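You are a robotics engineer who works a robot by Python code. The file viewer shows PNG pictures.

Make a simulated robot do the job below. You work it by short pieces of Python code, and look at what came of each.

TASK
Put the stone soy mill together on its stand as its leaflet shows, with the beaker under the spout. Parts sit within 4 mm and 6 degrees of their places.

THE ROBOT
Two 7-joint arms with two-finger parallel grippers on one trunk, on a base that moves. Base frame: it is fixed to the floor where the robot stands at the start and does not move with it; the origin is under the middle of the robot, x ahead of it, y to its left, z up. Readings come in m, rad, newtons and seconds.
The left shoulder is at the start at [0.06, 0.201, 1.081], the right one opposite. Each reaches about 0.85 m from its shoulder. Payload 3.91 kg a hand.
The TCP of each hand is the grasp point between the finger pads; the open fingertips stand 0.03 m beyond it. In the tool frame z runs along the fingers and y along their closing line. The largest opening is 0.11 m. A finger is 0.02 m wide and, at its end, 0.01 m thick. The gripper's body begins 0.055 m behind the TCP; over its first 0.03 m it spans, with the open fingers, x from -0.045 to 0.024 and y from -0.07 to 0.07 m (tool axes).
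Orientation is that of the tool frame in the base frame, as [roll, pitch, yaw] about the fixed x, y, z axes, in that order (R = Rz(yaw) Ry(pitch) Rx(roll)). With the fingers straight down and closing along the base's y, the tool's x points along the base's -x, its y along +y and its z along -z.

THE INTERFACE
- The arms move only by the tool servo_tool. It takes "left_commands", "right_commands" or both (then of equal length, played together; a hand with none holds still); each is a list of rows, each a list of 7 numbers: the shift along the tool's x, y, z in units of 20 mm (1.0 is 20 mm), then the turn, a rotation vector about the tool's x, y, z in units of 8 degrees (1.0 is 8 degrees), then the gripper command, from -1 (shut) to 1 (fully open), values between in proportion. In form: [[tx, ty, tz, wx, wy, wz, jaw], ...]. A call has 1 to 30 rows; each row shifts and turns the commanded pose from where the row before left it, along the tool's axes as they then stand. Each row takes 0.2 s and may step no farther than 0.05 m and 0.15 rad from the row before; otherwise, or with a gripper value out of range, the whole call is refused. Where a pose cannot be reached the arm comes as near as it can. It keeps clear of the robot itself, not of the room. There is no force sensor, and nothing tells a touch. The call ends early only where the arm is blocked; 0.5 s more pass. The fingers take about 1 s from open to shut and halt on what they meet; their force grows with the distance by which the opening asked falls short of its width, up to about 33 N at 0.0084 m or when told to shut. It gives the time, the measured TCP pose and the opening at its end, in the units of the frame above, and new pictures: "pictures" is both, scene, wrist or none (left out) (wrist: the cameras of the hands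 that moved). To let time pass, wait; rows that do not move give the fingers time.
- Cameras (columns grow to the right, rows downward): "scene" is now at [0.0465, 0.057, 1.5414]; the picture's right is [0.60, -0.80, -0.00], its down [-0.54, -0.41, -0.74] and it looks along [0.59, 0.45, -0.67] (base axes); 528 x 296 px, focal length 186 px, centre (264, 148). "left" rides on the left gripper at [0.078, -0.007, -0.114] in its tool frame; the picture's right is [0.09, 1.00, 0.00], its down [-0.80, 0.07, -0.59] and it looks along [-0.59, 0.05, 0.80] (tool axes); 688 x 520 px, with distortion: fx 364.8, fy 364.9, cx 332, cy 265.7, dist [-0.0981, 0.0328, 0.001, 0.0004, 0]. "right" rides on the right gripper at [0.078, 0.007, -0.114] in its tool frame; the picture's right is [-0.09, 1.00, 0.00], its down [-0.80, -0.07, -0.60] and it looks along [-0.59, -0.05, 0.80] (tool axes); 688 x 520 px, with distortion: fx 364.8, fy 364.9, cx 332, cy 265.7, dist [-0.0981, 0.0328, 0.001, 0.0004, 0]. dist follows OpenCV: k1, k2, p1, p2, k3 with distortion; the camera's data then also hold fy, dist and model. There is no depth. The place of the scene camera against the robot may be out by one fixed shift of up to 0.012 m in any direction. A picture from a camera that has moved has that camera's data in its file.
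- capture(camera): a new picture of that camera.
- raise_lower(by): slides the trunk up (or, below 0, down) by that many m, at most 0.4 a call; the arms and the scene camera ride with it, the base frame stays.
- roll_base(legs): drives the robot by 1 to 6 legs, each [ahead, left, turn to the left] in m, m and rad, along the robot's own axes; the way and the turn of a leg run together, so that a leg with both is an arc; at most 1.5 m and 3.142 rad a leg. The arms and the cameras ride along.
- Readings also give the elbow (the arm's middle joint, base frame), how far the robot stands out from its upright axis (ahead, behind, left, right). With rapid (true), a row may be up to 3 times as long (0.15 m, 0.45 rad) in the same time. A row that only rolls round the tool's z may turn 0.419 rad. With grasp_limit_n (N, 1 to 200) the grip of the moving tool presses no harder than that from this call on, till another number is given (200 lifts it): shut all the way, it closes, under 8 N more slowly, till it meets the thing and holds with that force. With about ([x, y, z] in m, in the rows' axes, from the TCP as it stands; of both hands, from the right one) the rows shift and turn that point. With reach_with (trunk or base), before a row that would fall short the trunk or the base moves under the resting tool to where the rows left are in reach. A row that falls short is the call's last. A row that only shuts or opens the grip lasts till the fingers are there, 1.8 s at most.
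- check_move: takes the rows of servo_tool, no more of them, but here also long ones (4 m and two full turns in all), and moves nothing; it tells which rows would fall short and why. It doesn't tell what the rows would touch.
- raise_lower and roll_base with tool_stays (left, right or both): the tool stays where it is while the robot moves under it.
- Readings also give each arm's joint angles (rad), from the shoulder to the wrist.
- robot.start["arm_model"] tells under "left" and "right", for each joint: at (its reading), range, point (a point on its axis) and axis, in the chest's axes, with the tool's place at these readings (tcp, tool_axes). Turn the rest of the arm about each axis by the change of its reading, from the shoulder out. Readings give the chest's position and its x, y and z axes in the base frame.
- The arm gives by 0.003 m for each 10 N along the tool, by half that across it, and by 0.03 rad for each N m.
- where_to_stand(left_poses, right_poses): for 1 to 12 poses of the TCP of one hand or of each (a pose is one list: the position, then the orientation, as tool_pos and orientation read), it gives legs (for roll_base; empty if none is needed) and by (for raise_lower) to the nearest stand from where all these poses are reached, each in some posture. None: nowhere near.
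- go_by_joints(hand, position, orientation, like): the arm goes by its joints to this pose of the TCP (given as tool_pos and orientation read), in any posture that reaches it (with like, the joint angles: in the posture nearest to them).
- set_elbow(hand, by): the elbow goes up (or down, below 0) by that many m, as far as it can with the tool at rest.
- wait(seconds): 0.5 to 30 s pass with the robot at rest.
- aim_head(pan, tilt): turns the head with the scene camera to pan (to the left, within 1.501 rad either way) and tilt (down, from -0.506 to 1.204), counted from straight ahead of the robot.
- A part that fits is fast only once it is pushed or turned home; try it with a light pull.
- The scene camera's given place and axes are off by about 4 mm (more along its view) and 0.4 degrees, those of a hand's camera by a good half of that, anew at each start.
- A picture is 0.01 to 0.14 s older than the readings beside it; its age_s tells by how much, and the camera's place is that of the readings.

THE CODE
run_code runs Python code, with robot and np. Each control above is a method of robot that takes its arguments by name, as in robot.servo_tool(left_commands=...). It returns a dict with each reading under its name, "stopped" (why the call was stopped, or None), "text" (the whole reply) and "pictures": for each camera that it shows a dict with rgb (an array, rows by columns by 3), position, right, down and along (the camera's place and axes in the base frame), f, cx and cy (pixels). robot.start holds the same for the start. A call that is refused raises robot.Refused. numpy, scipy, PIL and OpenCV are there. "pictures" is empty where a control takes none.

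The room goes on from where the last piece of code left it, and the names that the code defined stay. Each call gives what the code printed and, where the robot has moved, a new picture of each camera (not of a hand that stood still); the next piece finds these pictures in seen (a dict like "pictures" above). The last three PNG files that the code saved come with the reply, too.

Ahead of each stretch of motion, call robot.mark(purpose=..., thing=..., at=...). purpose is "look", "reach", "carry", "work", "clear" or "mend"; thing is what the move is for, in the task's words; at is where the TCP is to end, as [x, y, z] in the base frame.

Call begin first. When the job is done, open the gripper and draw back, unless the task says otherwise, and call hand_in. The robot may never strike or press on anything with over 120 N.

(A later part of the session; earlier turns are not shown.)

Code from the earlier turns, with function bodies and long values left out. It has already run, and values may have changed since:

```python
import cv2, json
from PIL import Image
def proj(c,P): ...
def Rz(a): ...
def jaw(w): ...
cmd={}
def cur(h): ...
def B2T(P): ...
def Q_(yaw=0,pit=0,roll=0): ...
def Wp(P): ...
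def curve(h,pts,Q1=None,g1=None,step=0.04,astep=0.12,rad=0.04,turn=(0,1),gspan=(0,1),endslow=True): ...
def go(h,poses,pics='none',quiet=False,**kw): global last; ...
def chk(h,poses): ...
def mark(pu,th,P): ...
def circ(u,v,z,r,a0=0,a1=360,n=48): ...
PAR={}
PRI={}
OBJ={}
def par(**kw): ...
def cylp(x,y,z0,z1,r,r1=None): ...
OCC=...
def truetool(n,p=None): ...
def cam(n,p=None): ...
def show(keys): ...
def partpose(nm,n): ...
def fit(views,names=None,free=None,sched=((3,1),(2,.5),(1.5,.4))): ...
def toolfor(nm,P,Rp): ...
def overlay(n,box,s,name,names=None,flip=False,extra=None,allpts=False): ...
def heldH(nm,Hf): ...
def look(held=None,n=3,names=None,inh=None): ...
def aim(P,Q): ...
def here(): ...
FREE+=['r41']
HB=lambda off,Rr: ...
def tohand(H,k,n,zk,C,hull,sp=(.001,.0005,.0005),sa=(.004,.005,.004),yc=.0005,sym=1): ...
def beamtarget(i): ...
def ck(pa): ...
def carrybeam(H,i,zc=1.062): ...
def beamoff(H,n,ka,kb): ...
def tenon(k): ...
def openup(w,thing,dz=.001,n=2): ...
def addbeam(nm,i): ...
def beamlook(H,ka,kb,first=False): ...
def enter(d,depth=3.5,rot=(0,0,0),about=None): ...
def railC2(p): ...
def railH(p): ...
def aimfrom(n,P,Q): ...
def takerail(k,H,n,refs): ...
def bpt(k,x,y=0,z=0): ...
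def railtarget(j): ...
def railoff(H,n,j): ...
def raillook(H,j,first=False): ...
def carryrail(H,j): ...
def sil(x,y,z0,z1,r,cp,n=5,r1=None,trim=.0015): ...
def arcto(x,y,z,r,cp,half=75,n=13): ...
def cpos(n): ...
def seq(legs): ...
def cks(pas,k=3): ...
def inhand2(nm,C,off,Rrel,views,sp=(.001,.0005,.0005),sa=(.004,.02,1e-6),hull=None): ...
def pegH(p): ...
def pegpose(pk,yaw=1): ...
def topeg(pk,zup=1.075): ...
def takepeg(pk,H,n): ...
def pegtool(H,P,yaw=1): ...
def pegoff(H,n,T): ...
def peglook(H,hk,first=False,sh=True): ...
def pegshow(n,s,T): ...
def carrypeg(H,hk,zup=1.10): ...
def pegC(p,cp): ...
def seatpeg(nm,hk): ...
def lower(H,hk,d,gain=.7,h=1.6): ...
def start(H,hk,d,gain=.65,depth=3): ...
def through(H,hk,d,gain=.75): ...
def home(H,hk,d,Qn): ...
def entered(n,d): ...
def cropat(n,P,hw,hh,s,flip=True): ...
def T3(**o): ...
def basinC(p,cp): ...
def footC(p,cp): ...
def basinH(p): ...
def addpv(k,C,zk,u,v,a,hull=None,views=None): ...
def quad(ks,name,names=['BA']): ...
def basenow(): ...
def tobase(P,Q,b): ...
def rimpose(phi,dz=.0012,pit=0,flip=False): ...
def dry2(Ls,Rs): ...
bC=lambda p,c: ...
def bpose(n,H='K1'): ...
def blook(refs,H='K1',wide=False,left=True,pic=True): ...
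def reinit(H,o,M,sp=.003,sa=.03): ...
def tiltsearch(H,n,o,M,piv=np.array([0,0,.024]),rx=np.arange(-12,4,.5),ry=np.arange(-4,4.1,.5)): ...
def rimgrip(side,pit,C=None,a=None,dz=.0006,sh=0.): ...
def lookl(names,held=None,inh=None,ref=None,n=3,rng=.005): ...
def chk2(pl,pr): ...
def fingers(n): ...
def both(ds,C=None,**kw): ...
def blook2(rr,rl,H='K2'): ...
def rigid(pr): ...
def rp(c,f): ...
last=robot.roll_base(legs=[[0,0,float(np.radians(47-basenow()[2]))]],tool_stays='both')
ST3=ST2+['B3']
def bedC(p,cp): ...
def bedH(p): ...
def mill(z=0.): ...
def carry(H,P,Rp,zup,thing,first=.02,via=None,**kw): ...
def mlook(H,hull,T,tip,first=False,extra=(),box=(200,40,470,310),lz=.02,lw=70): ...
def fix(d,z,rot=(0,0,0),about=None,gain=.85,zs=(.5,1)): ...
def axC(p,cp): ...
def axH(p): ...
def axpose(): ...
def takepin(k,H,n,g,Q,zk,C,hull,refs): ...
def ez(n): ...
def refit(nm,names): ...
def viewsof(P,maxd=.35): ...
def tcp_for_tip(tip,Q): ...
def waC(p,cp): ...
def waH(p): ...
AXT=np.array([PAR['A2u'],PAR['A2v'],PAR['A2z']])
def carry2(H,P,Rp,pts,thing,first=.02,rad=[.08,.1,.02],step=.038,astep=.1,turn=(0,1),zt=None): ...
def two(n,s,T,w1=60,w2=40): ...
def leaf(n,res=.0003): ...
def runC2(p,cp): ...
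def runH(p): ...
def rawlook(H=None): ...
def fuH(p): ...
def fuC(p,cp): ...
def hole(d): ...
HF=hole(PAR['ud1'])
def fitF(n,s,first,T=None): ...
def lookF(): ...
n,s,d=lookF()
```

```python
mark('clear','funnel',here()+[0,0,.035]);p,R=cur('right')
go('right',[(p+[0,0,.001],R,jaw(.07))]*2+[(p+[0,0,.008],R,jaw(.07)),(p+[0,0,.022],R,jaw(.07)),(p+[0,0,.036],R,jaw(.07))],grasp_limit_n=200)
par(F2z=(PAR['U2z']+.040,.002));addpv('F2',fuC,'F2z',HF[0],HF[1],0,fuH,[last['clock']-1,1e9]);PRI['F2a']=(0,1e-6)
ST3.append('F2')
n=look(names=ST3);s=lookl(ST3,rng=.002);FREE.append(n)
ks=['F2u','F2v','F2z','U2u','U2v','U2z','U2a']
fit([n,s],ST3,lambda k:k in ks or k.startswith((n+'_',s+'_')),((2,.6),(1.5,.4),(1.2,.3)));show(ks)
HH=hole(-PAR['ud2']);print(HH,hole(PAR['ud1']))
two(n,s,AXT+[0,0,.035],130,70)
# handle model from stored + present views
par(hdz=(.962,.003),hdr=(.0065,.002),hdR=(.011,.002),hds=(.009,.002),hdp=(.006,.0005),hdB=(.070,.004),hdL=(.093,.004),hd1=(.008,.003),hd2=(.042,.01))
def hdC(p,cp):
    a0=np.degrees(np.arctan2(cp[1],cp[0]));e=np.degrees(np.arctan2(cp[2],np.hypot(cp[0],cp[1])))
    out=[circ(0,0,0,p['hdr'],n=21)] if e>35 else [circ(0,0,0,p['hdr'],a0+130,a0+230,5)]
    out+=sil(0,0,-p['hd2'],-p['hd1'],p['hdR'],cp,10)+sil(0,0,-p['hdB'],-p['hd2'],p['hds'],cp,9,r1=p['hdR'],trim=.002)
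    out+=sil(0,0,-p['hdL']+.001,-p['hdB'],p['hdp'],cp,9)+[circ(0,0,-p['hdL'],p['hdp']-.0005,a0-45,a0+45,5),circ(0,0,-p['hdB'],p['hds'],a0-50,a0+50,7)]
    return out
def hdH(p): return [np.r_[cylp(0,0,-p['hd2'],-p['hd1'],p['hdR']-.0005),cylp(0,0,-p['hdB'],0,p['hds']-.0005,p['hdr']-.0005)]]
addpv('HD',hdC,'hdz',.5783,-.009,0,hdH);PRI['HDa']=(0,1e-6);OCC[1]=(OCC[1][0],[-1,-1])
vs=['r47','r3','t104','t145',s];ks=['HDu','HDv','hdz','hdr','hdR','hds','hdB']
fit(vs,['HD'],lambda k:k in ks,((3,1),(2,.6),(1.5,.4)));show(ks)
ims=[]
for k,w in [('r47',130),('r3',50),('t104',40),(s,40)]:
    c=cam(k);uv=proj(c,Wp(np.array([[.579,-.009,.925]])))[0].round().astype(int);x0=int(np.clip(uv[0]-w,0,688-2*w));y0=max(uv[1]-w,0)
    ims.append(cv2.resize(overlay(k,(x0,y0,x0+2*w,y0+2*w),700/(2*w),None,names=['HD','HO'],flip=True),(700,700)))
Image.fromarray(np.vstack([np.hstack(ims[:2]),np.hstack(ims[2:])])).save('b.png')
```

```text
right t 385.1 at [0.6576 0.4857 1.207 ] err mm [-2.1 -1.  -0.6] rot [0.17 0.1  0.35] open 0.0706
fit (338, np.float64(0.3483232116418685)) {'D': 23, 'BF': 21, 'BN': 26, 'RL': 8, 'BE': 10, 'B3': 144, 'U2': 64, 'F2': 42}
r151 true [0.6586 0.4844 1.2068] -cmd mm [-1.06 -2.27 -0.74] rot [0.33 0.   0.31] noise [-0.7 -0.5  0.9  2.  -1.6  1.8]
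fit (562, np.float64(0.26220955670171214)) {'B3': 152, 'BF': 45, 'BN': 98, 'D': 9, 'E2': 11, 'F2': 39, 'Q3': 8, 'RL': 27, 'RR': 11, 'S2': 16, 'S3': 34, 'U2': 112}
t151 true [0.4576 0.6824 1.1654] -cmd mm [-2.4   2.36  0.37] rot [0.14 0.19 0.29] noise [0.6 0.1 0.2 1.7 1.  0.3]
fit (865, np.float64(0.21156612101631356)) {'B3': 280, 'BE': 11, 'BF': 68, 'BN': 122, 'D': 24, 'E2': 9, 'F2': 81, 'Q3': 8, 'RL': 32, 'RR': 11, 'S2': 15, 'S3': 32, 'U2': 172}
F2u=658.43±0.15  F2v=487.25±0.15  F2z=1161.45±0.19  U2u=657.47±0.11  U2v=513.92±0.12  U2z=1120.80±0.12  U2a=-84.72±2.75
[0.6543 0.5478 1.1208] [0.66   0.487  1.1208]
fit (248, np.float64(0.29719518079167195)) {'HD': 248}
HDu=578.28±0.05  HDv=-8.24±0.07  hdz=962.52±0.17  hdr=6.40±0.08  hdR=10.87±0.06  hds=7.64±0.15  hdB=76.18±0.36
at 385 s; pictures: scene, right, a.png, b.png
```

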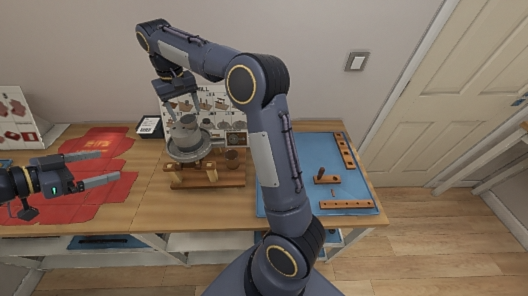

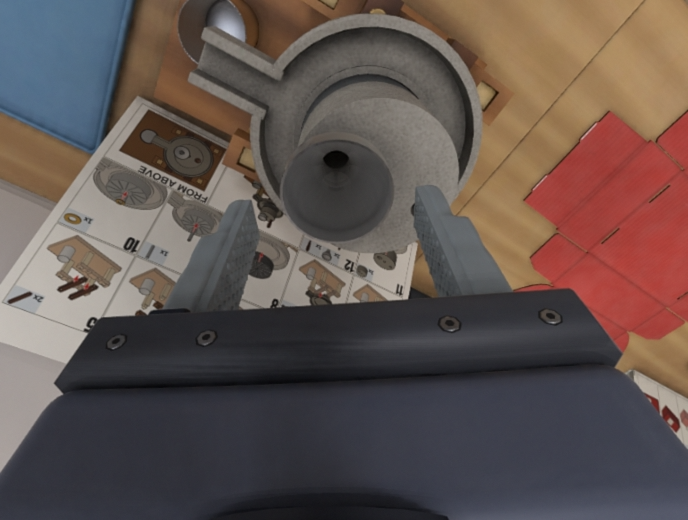

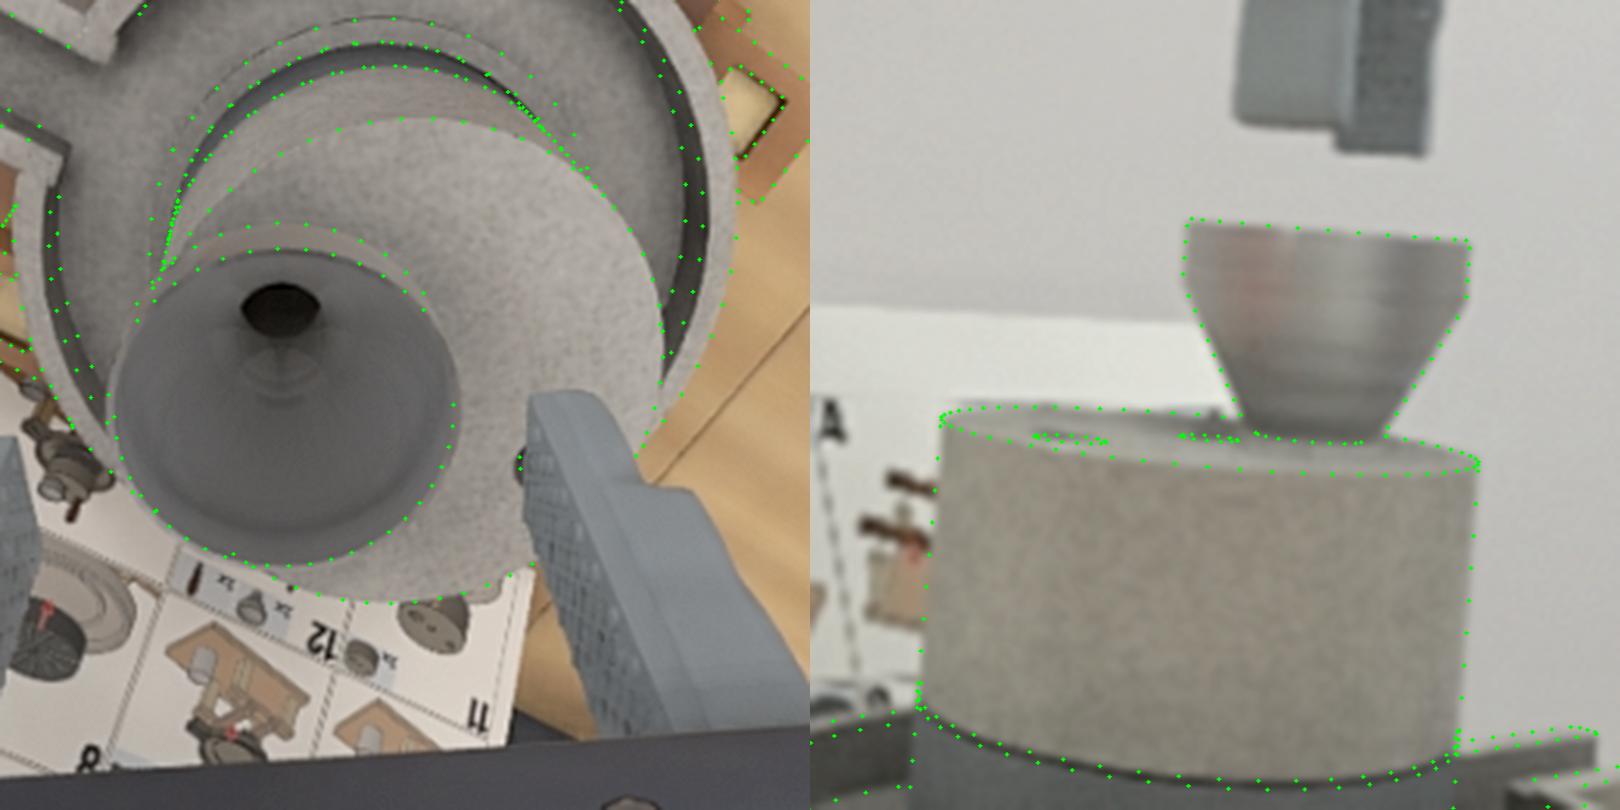

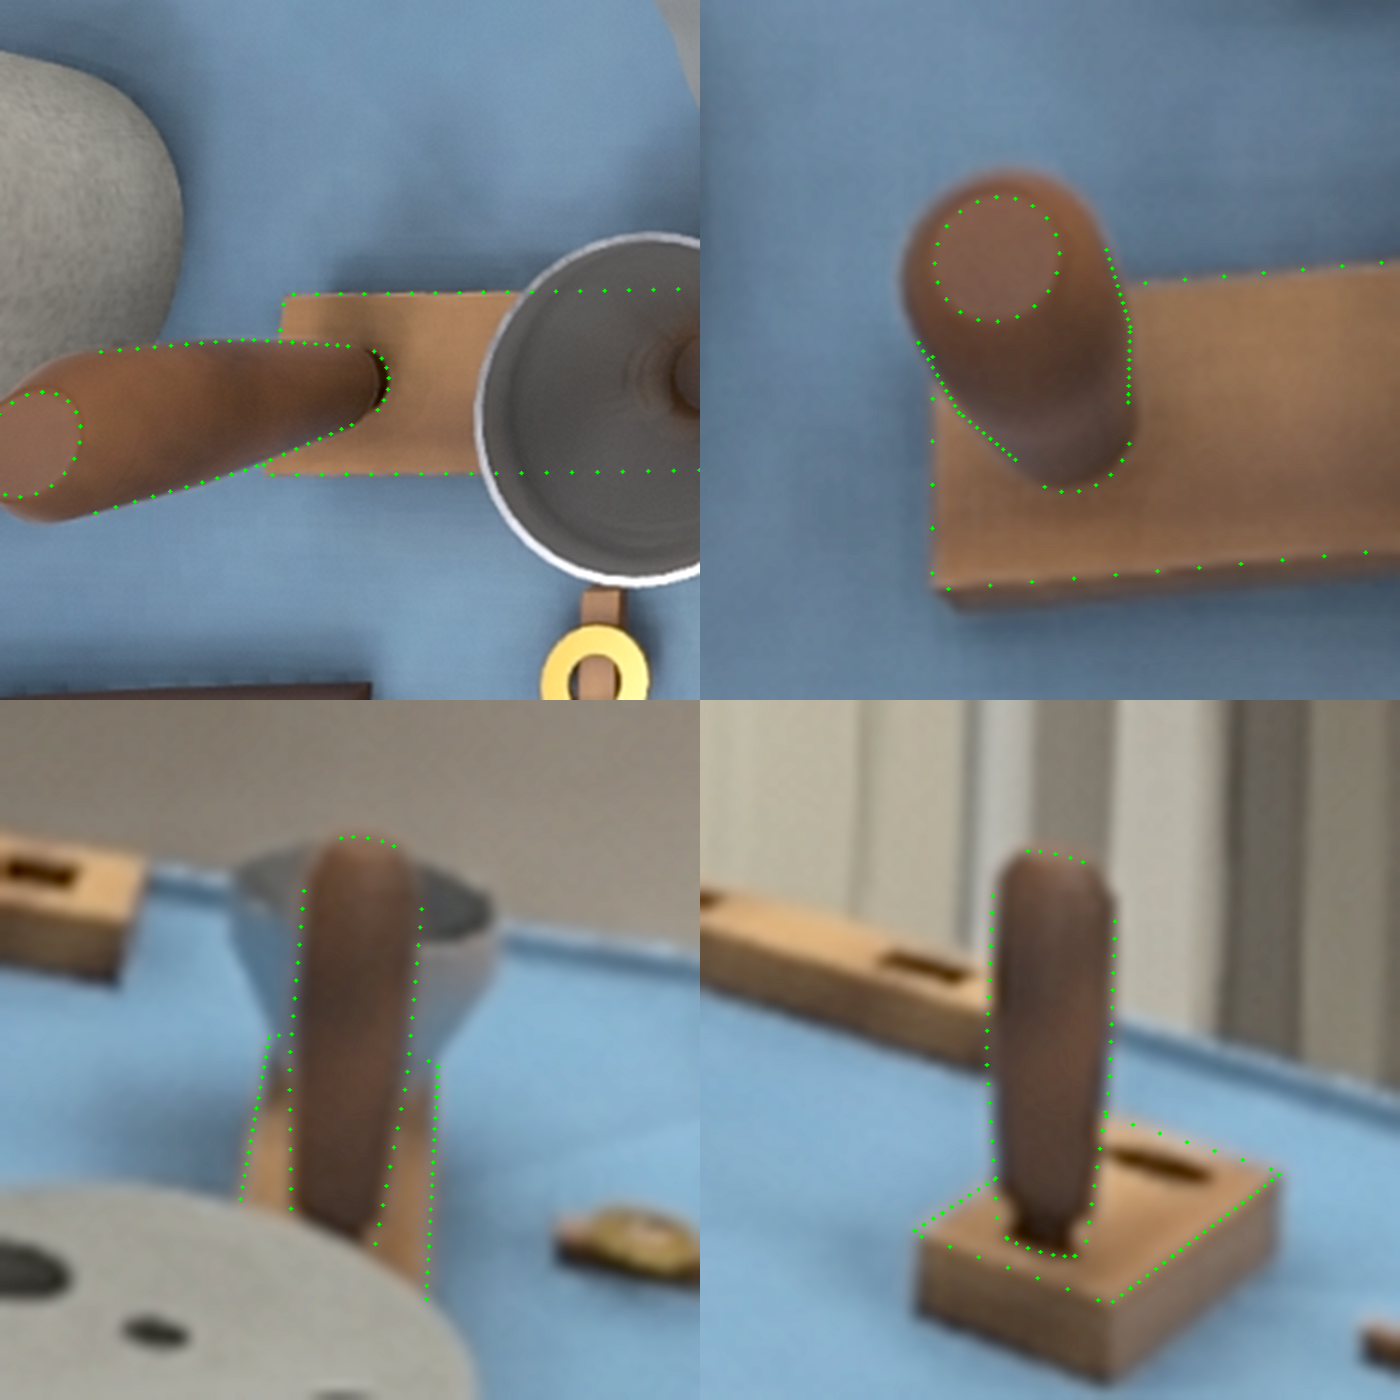

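```python
PAR['U2a']=np.radians(-88.5);par(hdB=(.072,.002),hds=(.0085,.001),hdL=(.0955,.003));HH=hole(-PAR['ud2']);print(HH)
QH=Q_(40,18);gH=np.array([PAR['HDu'],PAR['HDv'],PAR['hdz']-.008])-B2T(QH@[0,.0005,0])
t,R=aim(gH+[0,0,.044],QH);p0=here()
legs=[([[.63,.28,1.2],[t[0],t[1],1.08],t],R,dict(g1=jaw(.038),rad=[.1,.06],step=.04,turn=(0.1,.85),gspan=(0.15,.7))),
      ([gH],R,{}),([[gH[0],gH[1],1.08],[.57,.3,1.23],[.585,.53,1.232],[HH[0],HH[1],1.232],[HH[0],HH[1],1.18]],R,dict(rad=[.07,.1,.05,.01]))]
pas=seq(legs);print(cks(pas));pa=pas[0]
print(gH,t,len(pa));print(np.array([B2T(x[0]) for x in pa]).round(3))
if chk('right',pa):
    mark('reach','handle',gH);go('right',pa);print(last['right_joint angles'])
    n=look(names=['PR','HO','HD','RK']);overlay(n,(130,20,540,320),3,'a.png',flip=True)
```

```text
[0.6566 0.5479 1.1208]
(14, 'every row is in reach')
[ 0.5786 -0.0086  0.9545] [ 0.5789 -0.0063  0.9981] 16
[[ 0.657  0.467  1.207]
 [ 0.651  0.428  1.205]
 [ 0.646  0.389  1.204]
 [ 0.64   0.351  1.202]
 [ 0.634  0.312  1.197]
 [ 0.628  0.274  1.189]
 [ 0.622  0.236  1.179]
 [ 0.616  0.2    1.166]
 [ 0.609  0.164  1.151]
 [ 0.603  0.128  1.136]
 [ 0.596  0.092  1.121]
 [ 0.59   0.057  1.106]
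 [ 0.584  0.023  1.088]
 [ 0.58   0.     1.056]
 [ 0.579 -0.006  1.018]
 [ 0.579 -0.006  0.998]]
right t 389.4 at [ 0.5791 -0.0068  0.9967] err mm [ 0.3 -0.5 -1.4] rot [0.19 0.45 0.11] open 0.0382
[0.407, 0.239, -1.244, 2.03, 0.806, 0.81, -2.037]
fit (148, np.float64(0.11551504395526171)) {'RK': 65, 'HO': 38, 'HD': 45}
r152 true [ 0.5795 -0.0058  0.9973] -cmd mm [ 0.57  0.47 -0.76] rot [0.2  0.36 0.1 ] noise [ 0.   0.1  0.3 -0.1  0.9  0.1]
at 389 s; pictures: scene, right, a.png
```

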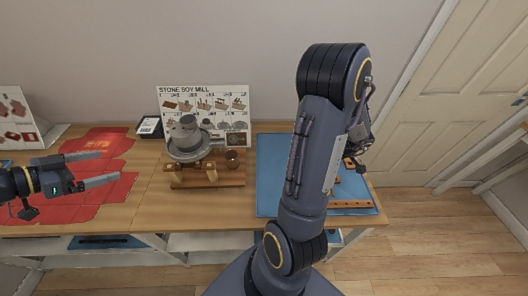

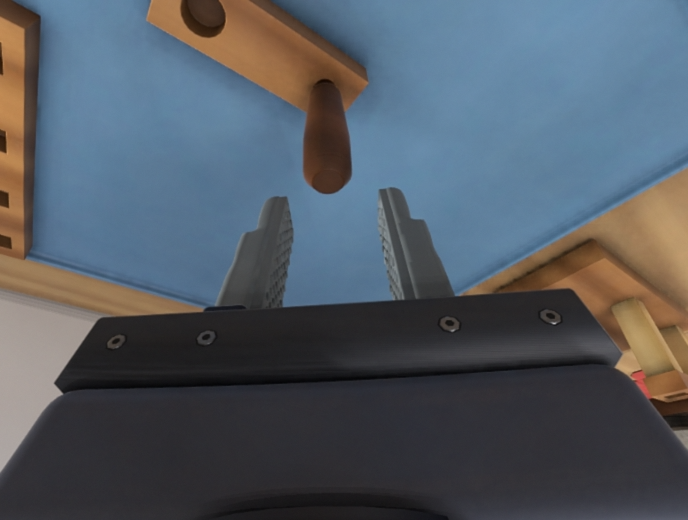

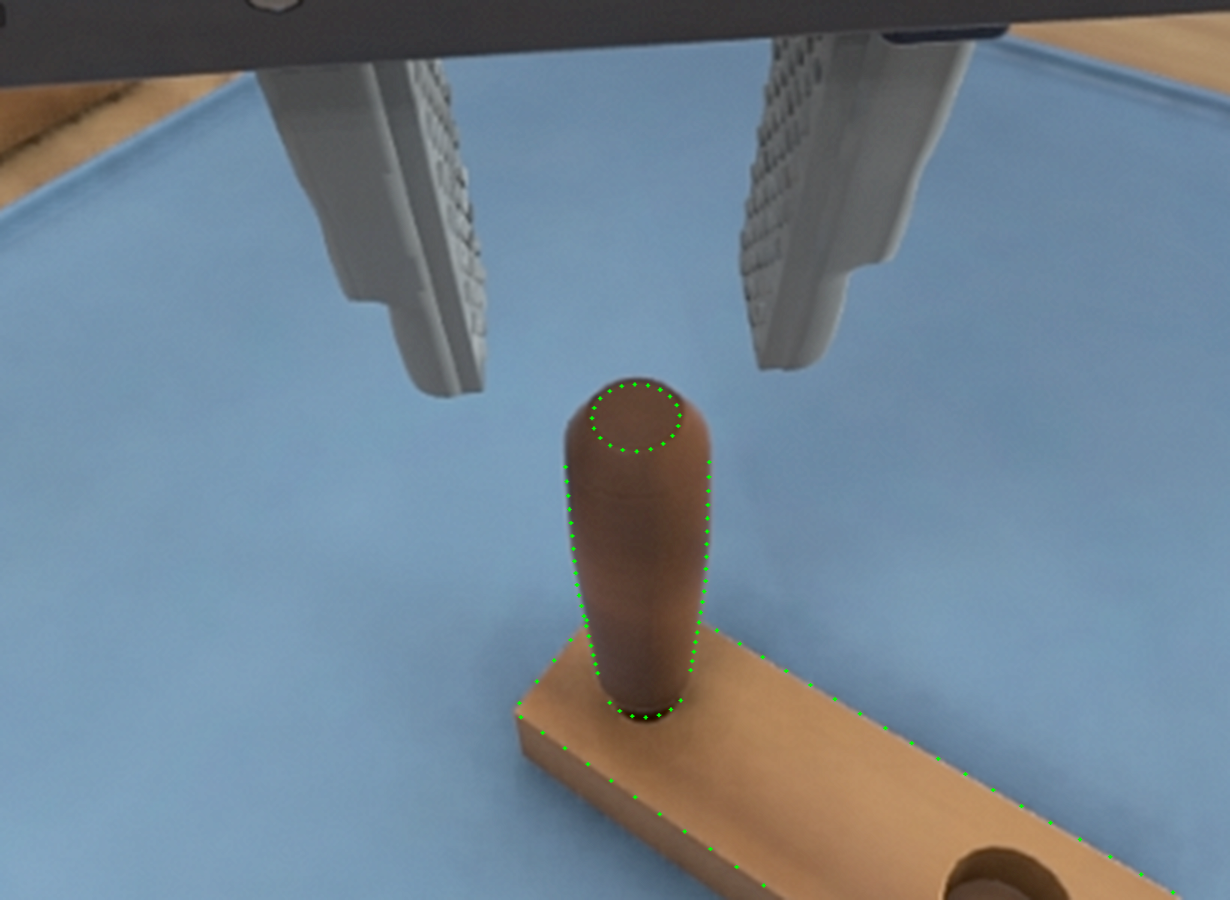

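```python
fit([n,'r47','t151'],['HD','HO','RK'],lambda k:k in('HDu','HDv','hdz','hdr','hdR','hds','hdB') or k.startswith(n+'_'),((1.5,.5),(1.2,.3)));show(['HDu','HDv','hdz','hdr','hdR','hds','hdB'])
FREE.append(n)
gH=np.array([PAR['HDu'],PAR['HDv'],PAR['hdz']-.021])-B2T(QH@[0,.0005,.013]);print(gH)
gc,Qc=aimfrom(n,gH,QH);p0=here();gc=gc+.15*np.r_[(p0-gc)[:2],0]
pa=curve('right',[gc+[0,0,.55*(p0-gc)[2]],gc],Qc,jaw(.034),step=0.014,rad=.008);go('right',pa+[(pa[-1][0],Qc,-1)],grasp_limit_n=200)
OBJ['HD']['t'][1]=last['clock']-0.5
n=look(names=['HO','RK','PR'])
t,R=truetool(n);off=R.T@(Wp([PAR['HDu'],PAR['HDv'],PAR['hdz']])-t);print('off',off*1000);off[1]=.0005
z=R.T@[0,0,1.];z[1]=0;z/=np.linalg.norm(z);y=np.array([0,1.,0]);Rr=np.c_[np.cross(y,z),y,z]
inhand2('Hh',hdC,off,Rr,[n],sp=(.001,.0005,.0005),sa=(.005,.015,1e-6),hull=hdH)
fit([n],['Hh'],lambda x:x.startswith('Hh'),((2,1),(1.5,.4)));show([x for x in PAR if x.startswith('Hh')])
P,M=partpose('Hh',n);yh=np.degrees(np.arctan2(M[1,0],M[0,0]));print(P,np.degrees(M[:2,2]),yh)
overlay(n,(220,60,450,310),4,'a.png',flip=True)
```

```text
fit (441, np.float64(0.1878299170228345)) {'HD': 136, 'HO': 104, 'RK': 201}
HDu=578.33±0.05  HDv=-8.25±0.16  hdz=962.67±0.24  hdr=6.48±0.09  hdR=11.00±0.06  hds=8.15±0.17  hdB=74.02±0.66
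[ 0.5756 -0.0112  0.954 ]
right t 391.5 at [ 0.5735 -0.0106  0.9539] err mm [-2.1  0.2 -0.9] rot [-0.17  0.42  0.13] open 0.0209
fit (97, np.float64(0.09689087277277085)) {'RK': 46, 'HO': 51}
r153 true [ 0.5753 -0.0122  0.955 ] -cmd mm [-0.33 -1.39  0.12] rot [-0.03  0.31  0.11] noise [0.  0.1 0.  1.3 1.  0.9]
off [-7.0425  1.0435 -5.8302]
fit (26, np.float64(0.21493503145492704)) {'Hh': 26}
Hhp0=-7.80±0.40  Hhr0=-2.59±3.94  Hhp1=0.69±0.23  Hhr1=17.66±6.22  Hhp2=-6.11±0.43  Hhr2=0.00±0.00
[ 0.579  -0.0081  0.9632] [0.7302 0.7038] 40.04079721303054
at 392 s; pictures: scene, right, a.png
```

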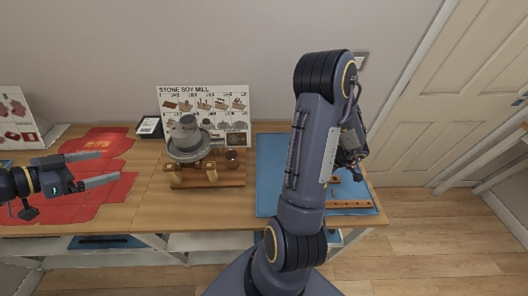

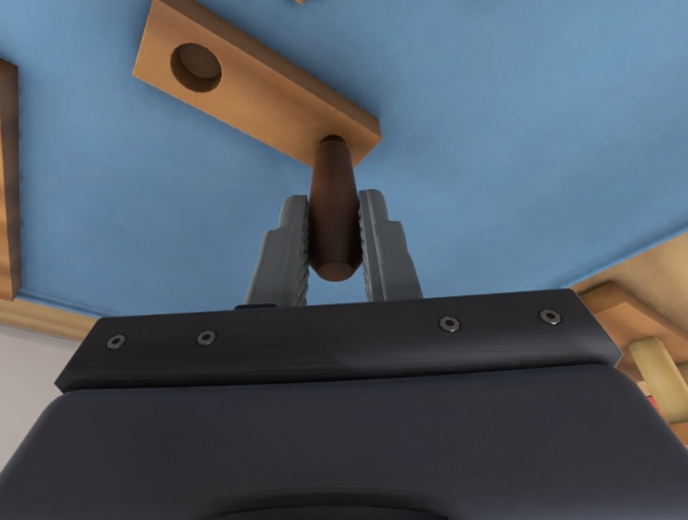

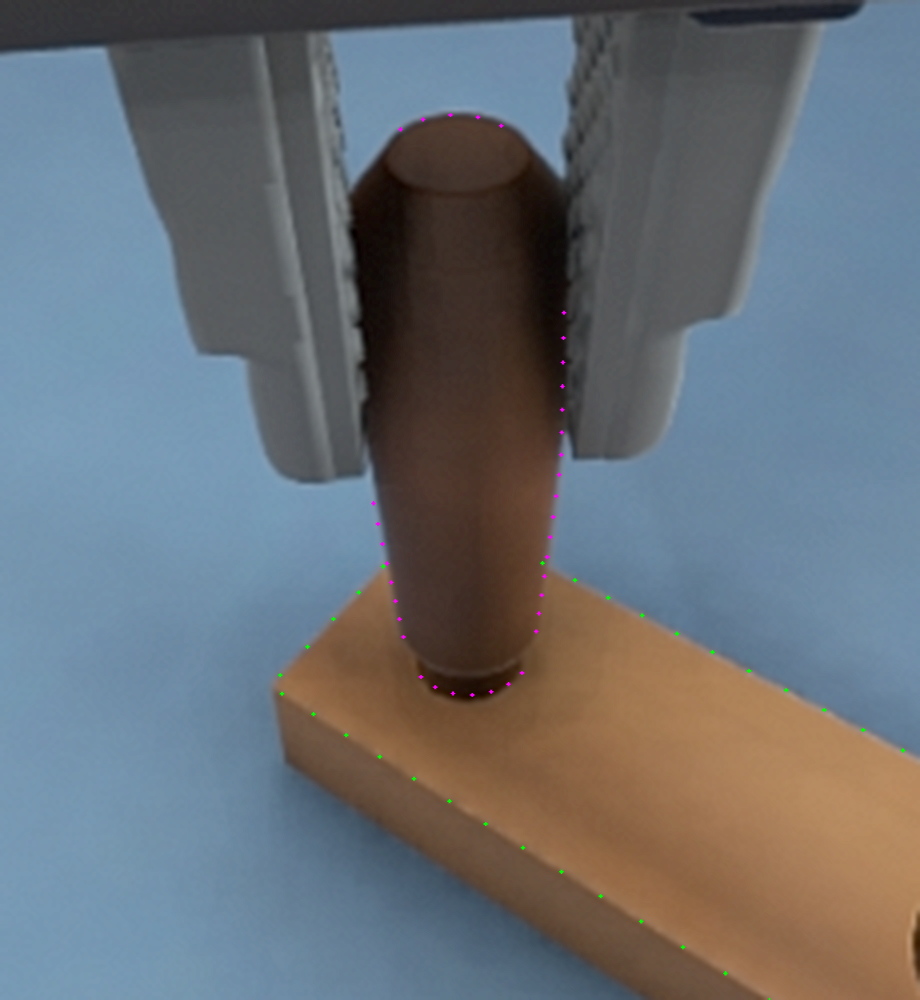

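```python
par(hdB=(.070,.002),hds=(.0085,.001),hdL=(.094,.003))
def hdC(p,cp):
    a0=np.degrees(np.arctan2(cp[1],cp[0]));e=np.degrees(np.arctan2(cp[2],np.hypot(cp[0],cp[1])))
    out=[circ(0,0,0,p['hdr'],n=21)] if e>22 else [circ(0,0,0,p['hdr'],a0+130,a0+230,5)]
    out+=sil(0,0,-p['hd2'],-p['hd1'],p['hdR'],cp,10)+sil(0,0,-p['hdB'],-p['hd2'],p['hds'],cp,9,r1=p['hdR'],trim=.002)
    out+=sil(0,0,-p['hdL']+.001,-p['hdB'],p['hdp'],cp,11)+[circ(0,0,-p['hdL'],p['hdp']-.0005,a0-45,a0+45,5)]
    return out
inhand2('Hh',hdC,off,Rr,[n],sp=(.0007,.0005,.0005),sa=(.005,.012,1e-6),hull=hdH)
t,R=aim(*toolfor('Hh',HH+[0,0,.0955+.008],Rz(yh)));p0=here();keep=cmd['right']
pa=curve('right',[p0+[0,0,.024]],None,step=.01,endslow=False);cmd['right']=pa[-1][:2]
pa+=curve('right',[[p0[0],p0[1],1.09],[.572,.3,1.228],[.585,.555,1.23],[t[0],t[1],1.23],t],R,rad=[.07,.1,.055,.012],step=.036,astep=.1);cmd['right']=keep
X=np.array([B2T(x[0]) for x in pa]);print(t,len(pa));print(np.c_[X,np.hypot(X[:,0]+.003-PAR['F2u'],X[:,1]+.003-PAR['F2v'])].round(3))
if chk('right',pa):
    mark('carry','handle',t);go('right',pa);print(last['right_joint angles'])
    n=look(heldH('Hh',hdH(PAR)),names=ST3,inh='Hh');s=lookl(ST3,inh='Hh',ref=n,rng=.002)
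    two(n,s,HH+[0,0,.04],110,70)
```

```text
[0.655  0.5456 1.2159] 25
[[ 0.576 -0.011  0.963  0.501]
 [ 0.576 -0.011  0.971  0.501]
 [ 0.576 -0.011  0.979  0.501]
 [ 0.576 -0.011  0.997  0.501]
 [ 0.576 -0.01   1.032  0.501]
 [ 0.575 -0.002  1.067  0.492]
 [ 0.575  0.019  1.096  0.472]
 [ 0.575  0.048  1.116  0.443]
 [ 0.575  0.081  1.131  0.411]
 [ 0.574  0.114  1.145  0.379]
 [ 0.574  0.146  1.16   0.348]
 [ 0.573  0.179  1.174  0.316]
 [ 0.573  0.212  1.189  0.285]
 [ 0.573  0.245  1.202  0.253]
 [ 0.573  0.279  1.212  0.221]
 [ 0.574  0.314  1.22   0.189]
 [ 0.575  0.349  1.226  0.157]
 [ 0.576  0.385  1.228  0.127]
 [ 0.578  0.421  1.229  0.1  ]
 [ 0.58   0.456  1.229  0.08 ]
 [ 0.582  0.492  1.23   0.074]
 [ 0.587  0.527  1.23   0.081]
 [ 0.611  0.55   1.23   0.08 ]
 [ 0.647  0.547  1.23   0.063]
 [ 0.655  0.546  1.216  0.061]]
right t 397.2 at [0.6546 0.5435 1.2153] err mm [-0.4 -2.1 -0.6] rot [-0.07  0.24 -0.12] open 0.021
[0.073, 0.546, 0.407, 1.121, -0.67, 1.33, 0.433]
fit (139, np.float64(0.1685736537082108)) {'BF': 16, 'B3': 24, 'U2': 52, 'F2': 47}
r154 true [0.6555 0.5433 1.2165] -cmd mm [ 0.44 -2.34  0.66] rot [0.01 0.24 0.  ] noise [ 0.8  0.5  0.7  2.2  0.3 -0.2]
fit (556, np.float64(0.23826991910621687)) {'B3': 155, 'BF': 44, 'BN': 94, 'D': 9, 'E2': 11, 'F2': 39, 'Q3': 8, 'RL': 28, 'RR': 12, 'S2': 15, 'S3': 33, 'U2': 108}
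t154 true [0.457  0.6823 1.1656] -cmd mm [-2.99  2.33  0.64] rot [0.13 0.21 0.36] noise [ 0.7  1.1  0.3  0.9  0.4 -0.3]
at 397 s; pictures: scene, right, a.png
```

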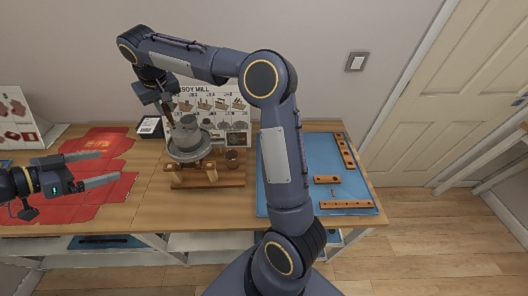

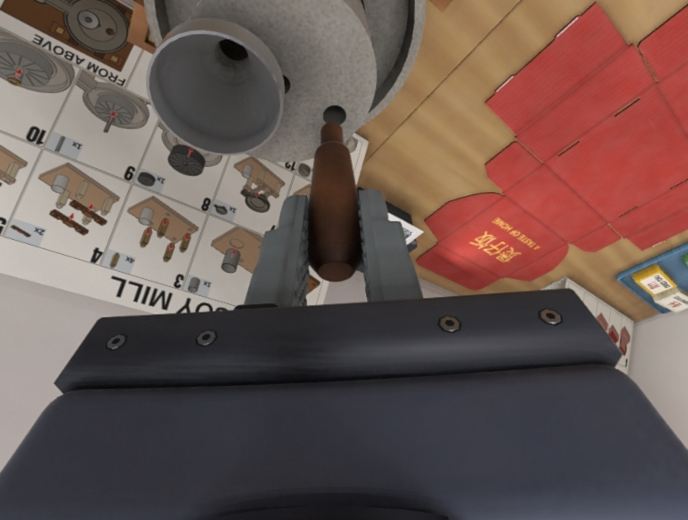

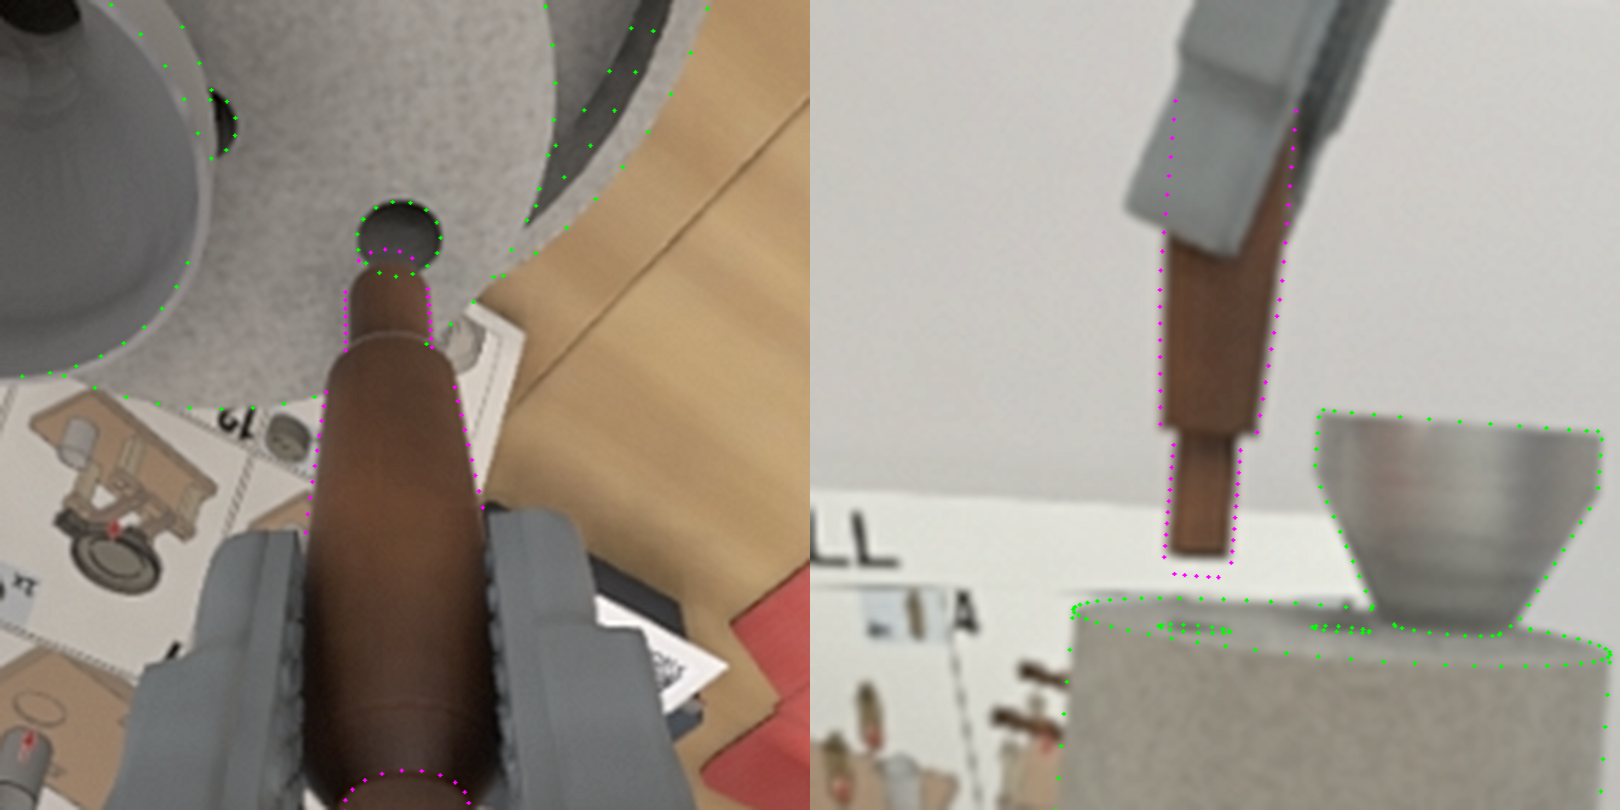

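```python
FREE.append(n);par(hdL=(.0906,.002),hdB=(.0686,.0005),hdp=(.0057,.0004));PRI['U2a']=(np.radians(-88.5),.01)
def fitH(n,s,first,ex=()):
    fit([n,s],['Hh']+ST3,lambda k:k.startswith((n+'_',s+'_')) or k in ex or (first and (k[:2]=='Hh' or k in('hdL','hdp','hds','U2a','U2u','U2v'))),((2,.6),(1.5,.4),(1.2,.3)))
    HH=hole(-PAR['ud2']);P,M=partpose('Hh',n);d=(P+M@np.array([0,0,-PAR['hdL']])-HH)*1000;print('off',d.round(2),'lean',np.degrees(M[:2,2]).round(2));two(n,s,HH+[0,0,.02],60,45);return d
d=fitH(n,s,True);show([x for x in PAR if x.startswith('Hh')]+['hdL','hdp','hds','U2a','U2u','U2v']);HH=hole(-PAR['ud2'])
```

```text
fit (755, np.float64(0.2036849210768812)) {'B3': 164, 'BF': 63, 'BN': 91, 'D': 6, 'E2': 10, 'F2': 89, 'Hh': 88, 'Q3': 8, 'RL': 24, 'RR': 11, 'S2': 15, 'S3': 33, 'U2': 153}
off [ 2.12 -0.81 12.46] lean [ 0.25 -0.2 ]
Hhp0=-7.07±0.26  Hhr0=-4.06±2.30  Hhp1=0.46±0.15  Hhr1=-0.01±4.47  Hhp2=-5.93±0.36  Hhr2=0.00±0.00  hdL=91.09±0.41  hdp=5.73±0.08  hds=8.57±0.16  U2a=-88.20±0.27  U2u=657.49±0.12  U2v=513.93±0.10
at 397 s; pictures: a.png
```

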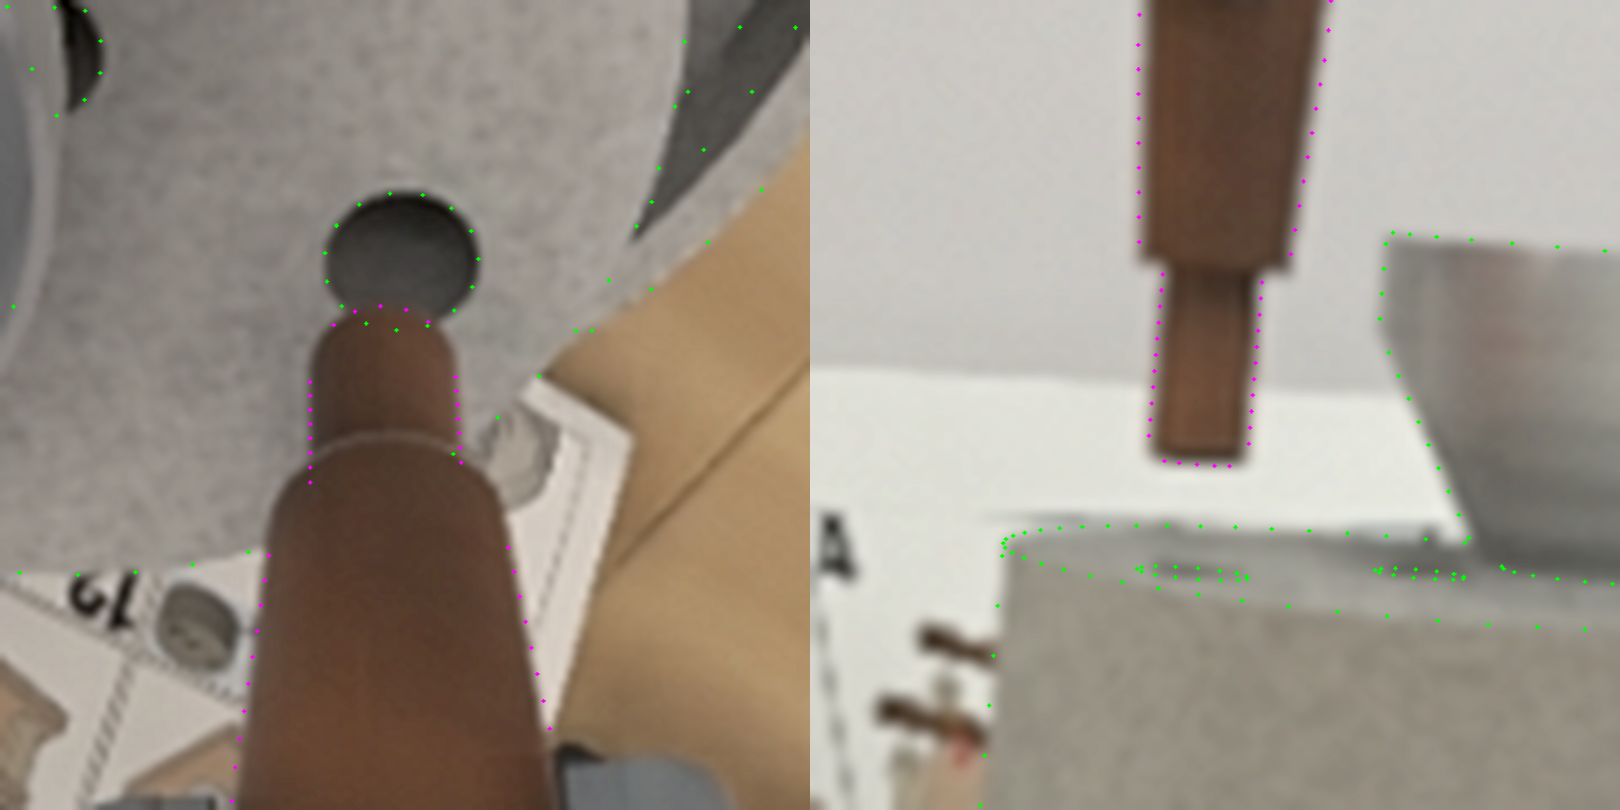

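```python
mark('carry','handle',here()+[-.002,.0008,-.035])
fix(d,10.3,gain=.8,zs=(.5,1))
def lookH(first=False):
    n=look(heldH('Hh',hdH(PAR)),names=ST3,inh='Hh');s=lookl(ST3,inh='Hh',ref=n,rng=.002);return n,s,fitH(n,s,first)
n,s,d=lookH()
```

```text
right t 398.1 at [0.6524 0.5459 1.2059] err mm [-1.  -0.4  0.3] rot [-0.07  0.24 -0.12] open 0.021
fit (147, np.float64(0.1480662061500798)) {'BF': 12, 'BN': 6, 'B3': 27, 'U2': 51, 'F2': 51}
r155 true [0.6534 0.5454 1.2059] -cmd mm [ 0.03 -0.88  0.35] rot [-0.    0.31  0.01] noise [ 1.3 -0.8  0.8  0.4  0.5  1.2]
fit (557, np.float64(0.24844904440539323)) {'B3': 153, 'BF': 45, 'BN': 97, 'D': 10, 'E2': 10, 'F2': 39, 'Q3': 8, 'RL': 28, 'RR': 11, 'S2': 15, 'S3': 33, 'U2': 108}
t155 true [0.4573 0.6824 1.1655] -cmd mm [-2.69  2.36  0.5 ] rot [0.12 0.22 0.35] noise [ 0.7  1.   0.4  0.9  0.5 -0.4]
fit (757, np.float64(0.21092895496899827)) {'B3': 163, 'BF': 61, 'BN': 99, 'D': 6, 'E2': 9, 'F2': 90, 'Hh': 82, 'Q3': 8, 'RL': 25, 'RR': 11, 'S2': 15, 'S3': 32, 'U2': 156}
off [-0.07  1.28  1.85] lean [ 0.31 -0.19]
at 398 s; pictures: scene, right, a.png
```

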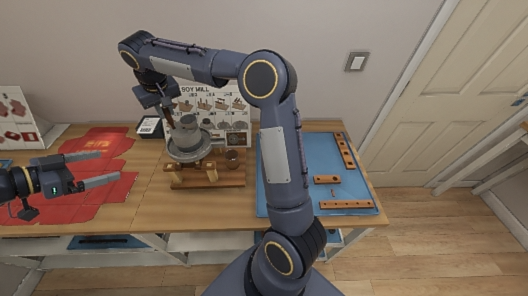

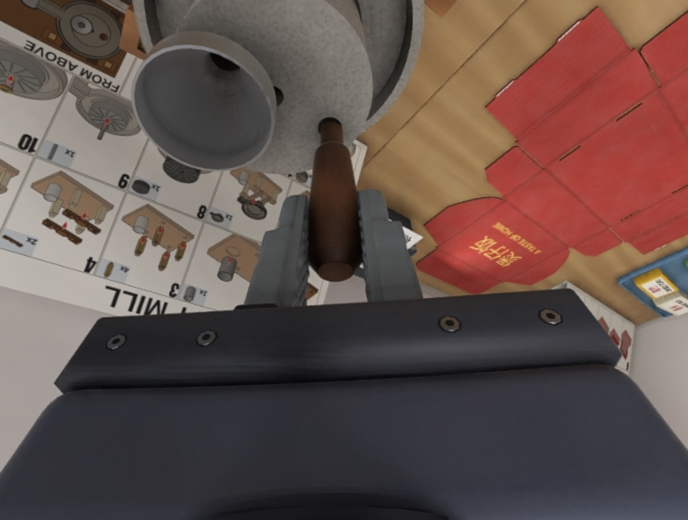

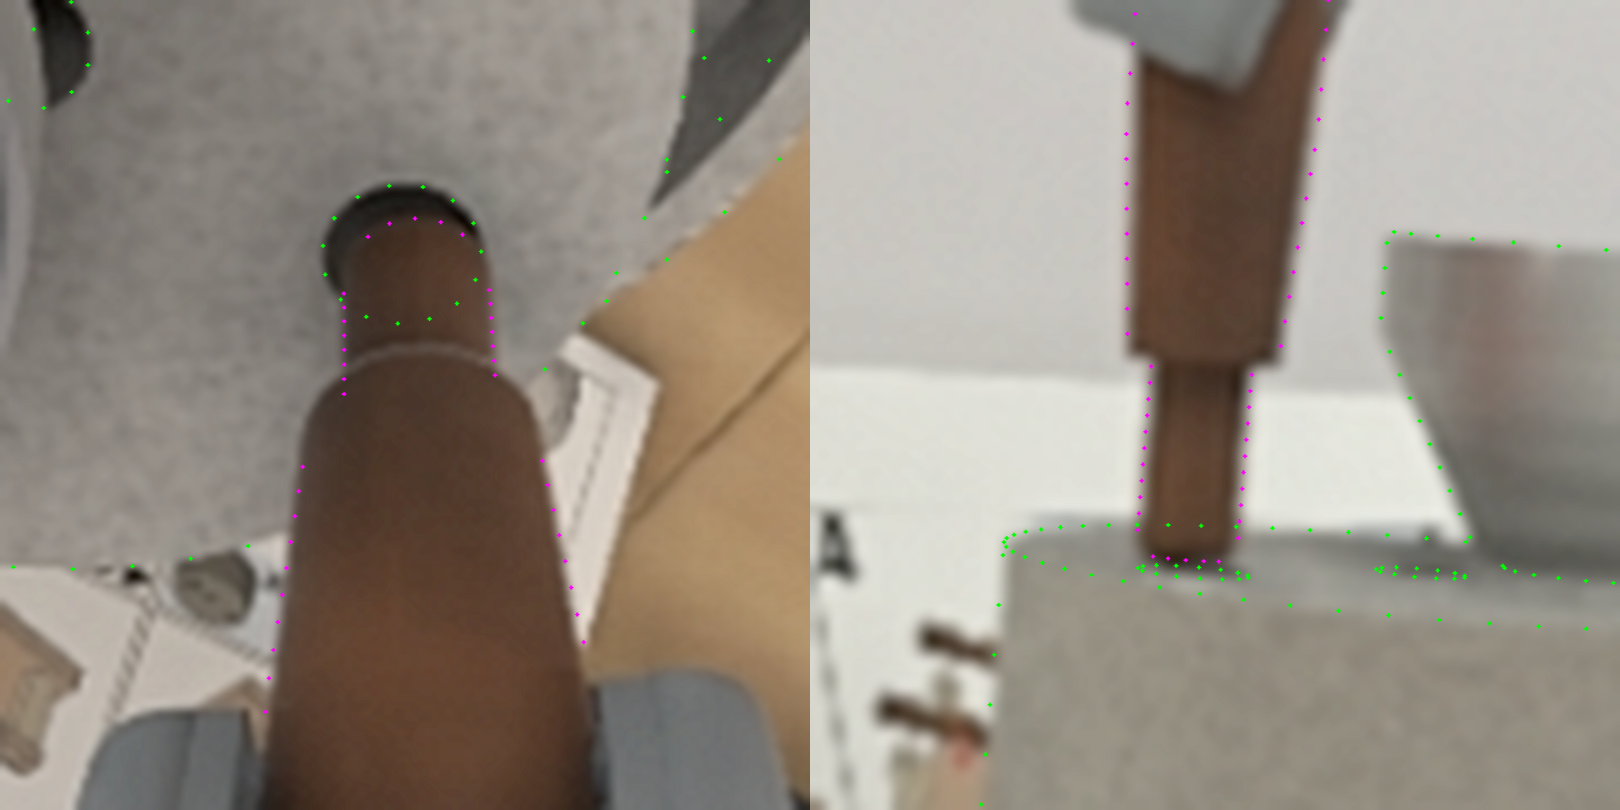

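```python
fix(d,5,gain=.7,zs=(.12,.45,1))
n,s,d=lookH()
```

```text
right t 399.2 at [0.6533 0.5445 1.2009] err mm [-0.1 -0.8  0.3] rot [-0.07  0.24 -0.12] open 0.021
fit (151, np.float64(0.20170401318880518)) {'BF': 12, 'BN': 6, 'B3': 29, 'U2': 57, 'F2': 47}
r156 true [0.6532 0.5444 1.2009] -cmd mm [-0.22 -0.9   0.31] rot [ 0.03  0.26 -0.  ] noise [ 0.5 -0.4  1.7  2.   0.6  0.8]
fit (555, np.float64(0.25405708803747606)) {'B3': 153, 'BF': 45, 'BN': 95, 'D': 10, 'E2': 10, 'F2': 39, 'Q3': 8, 'RL': 27, 'RR': 11, 'S2': 15, 'S3': 33, 'U2': 109}
t156 true [0.4572 0.6824 1.1655] -cmd mm [-2.75  2.42  0.48] rot [0.12 0.2  0.35] noise [ 0.7  1.   0.4  0.8  0.3 -0.4]
fit (746, np.float64(0.22759343534079746)) {'B3': 166, 'BF': 60, 'BN': 98, 'E2': 9, 'F2': 90, 'Hh': 73, 'Q3': 8, 'RL': 24, 'RR': 11, 'S2': 15, 'S3': 32, 'U2': 160}
off [-0.2   0.41 -3.18] lean [ 0.28 -0.22]
at 399 s; pictures: scene, right, a.png
```

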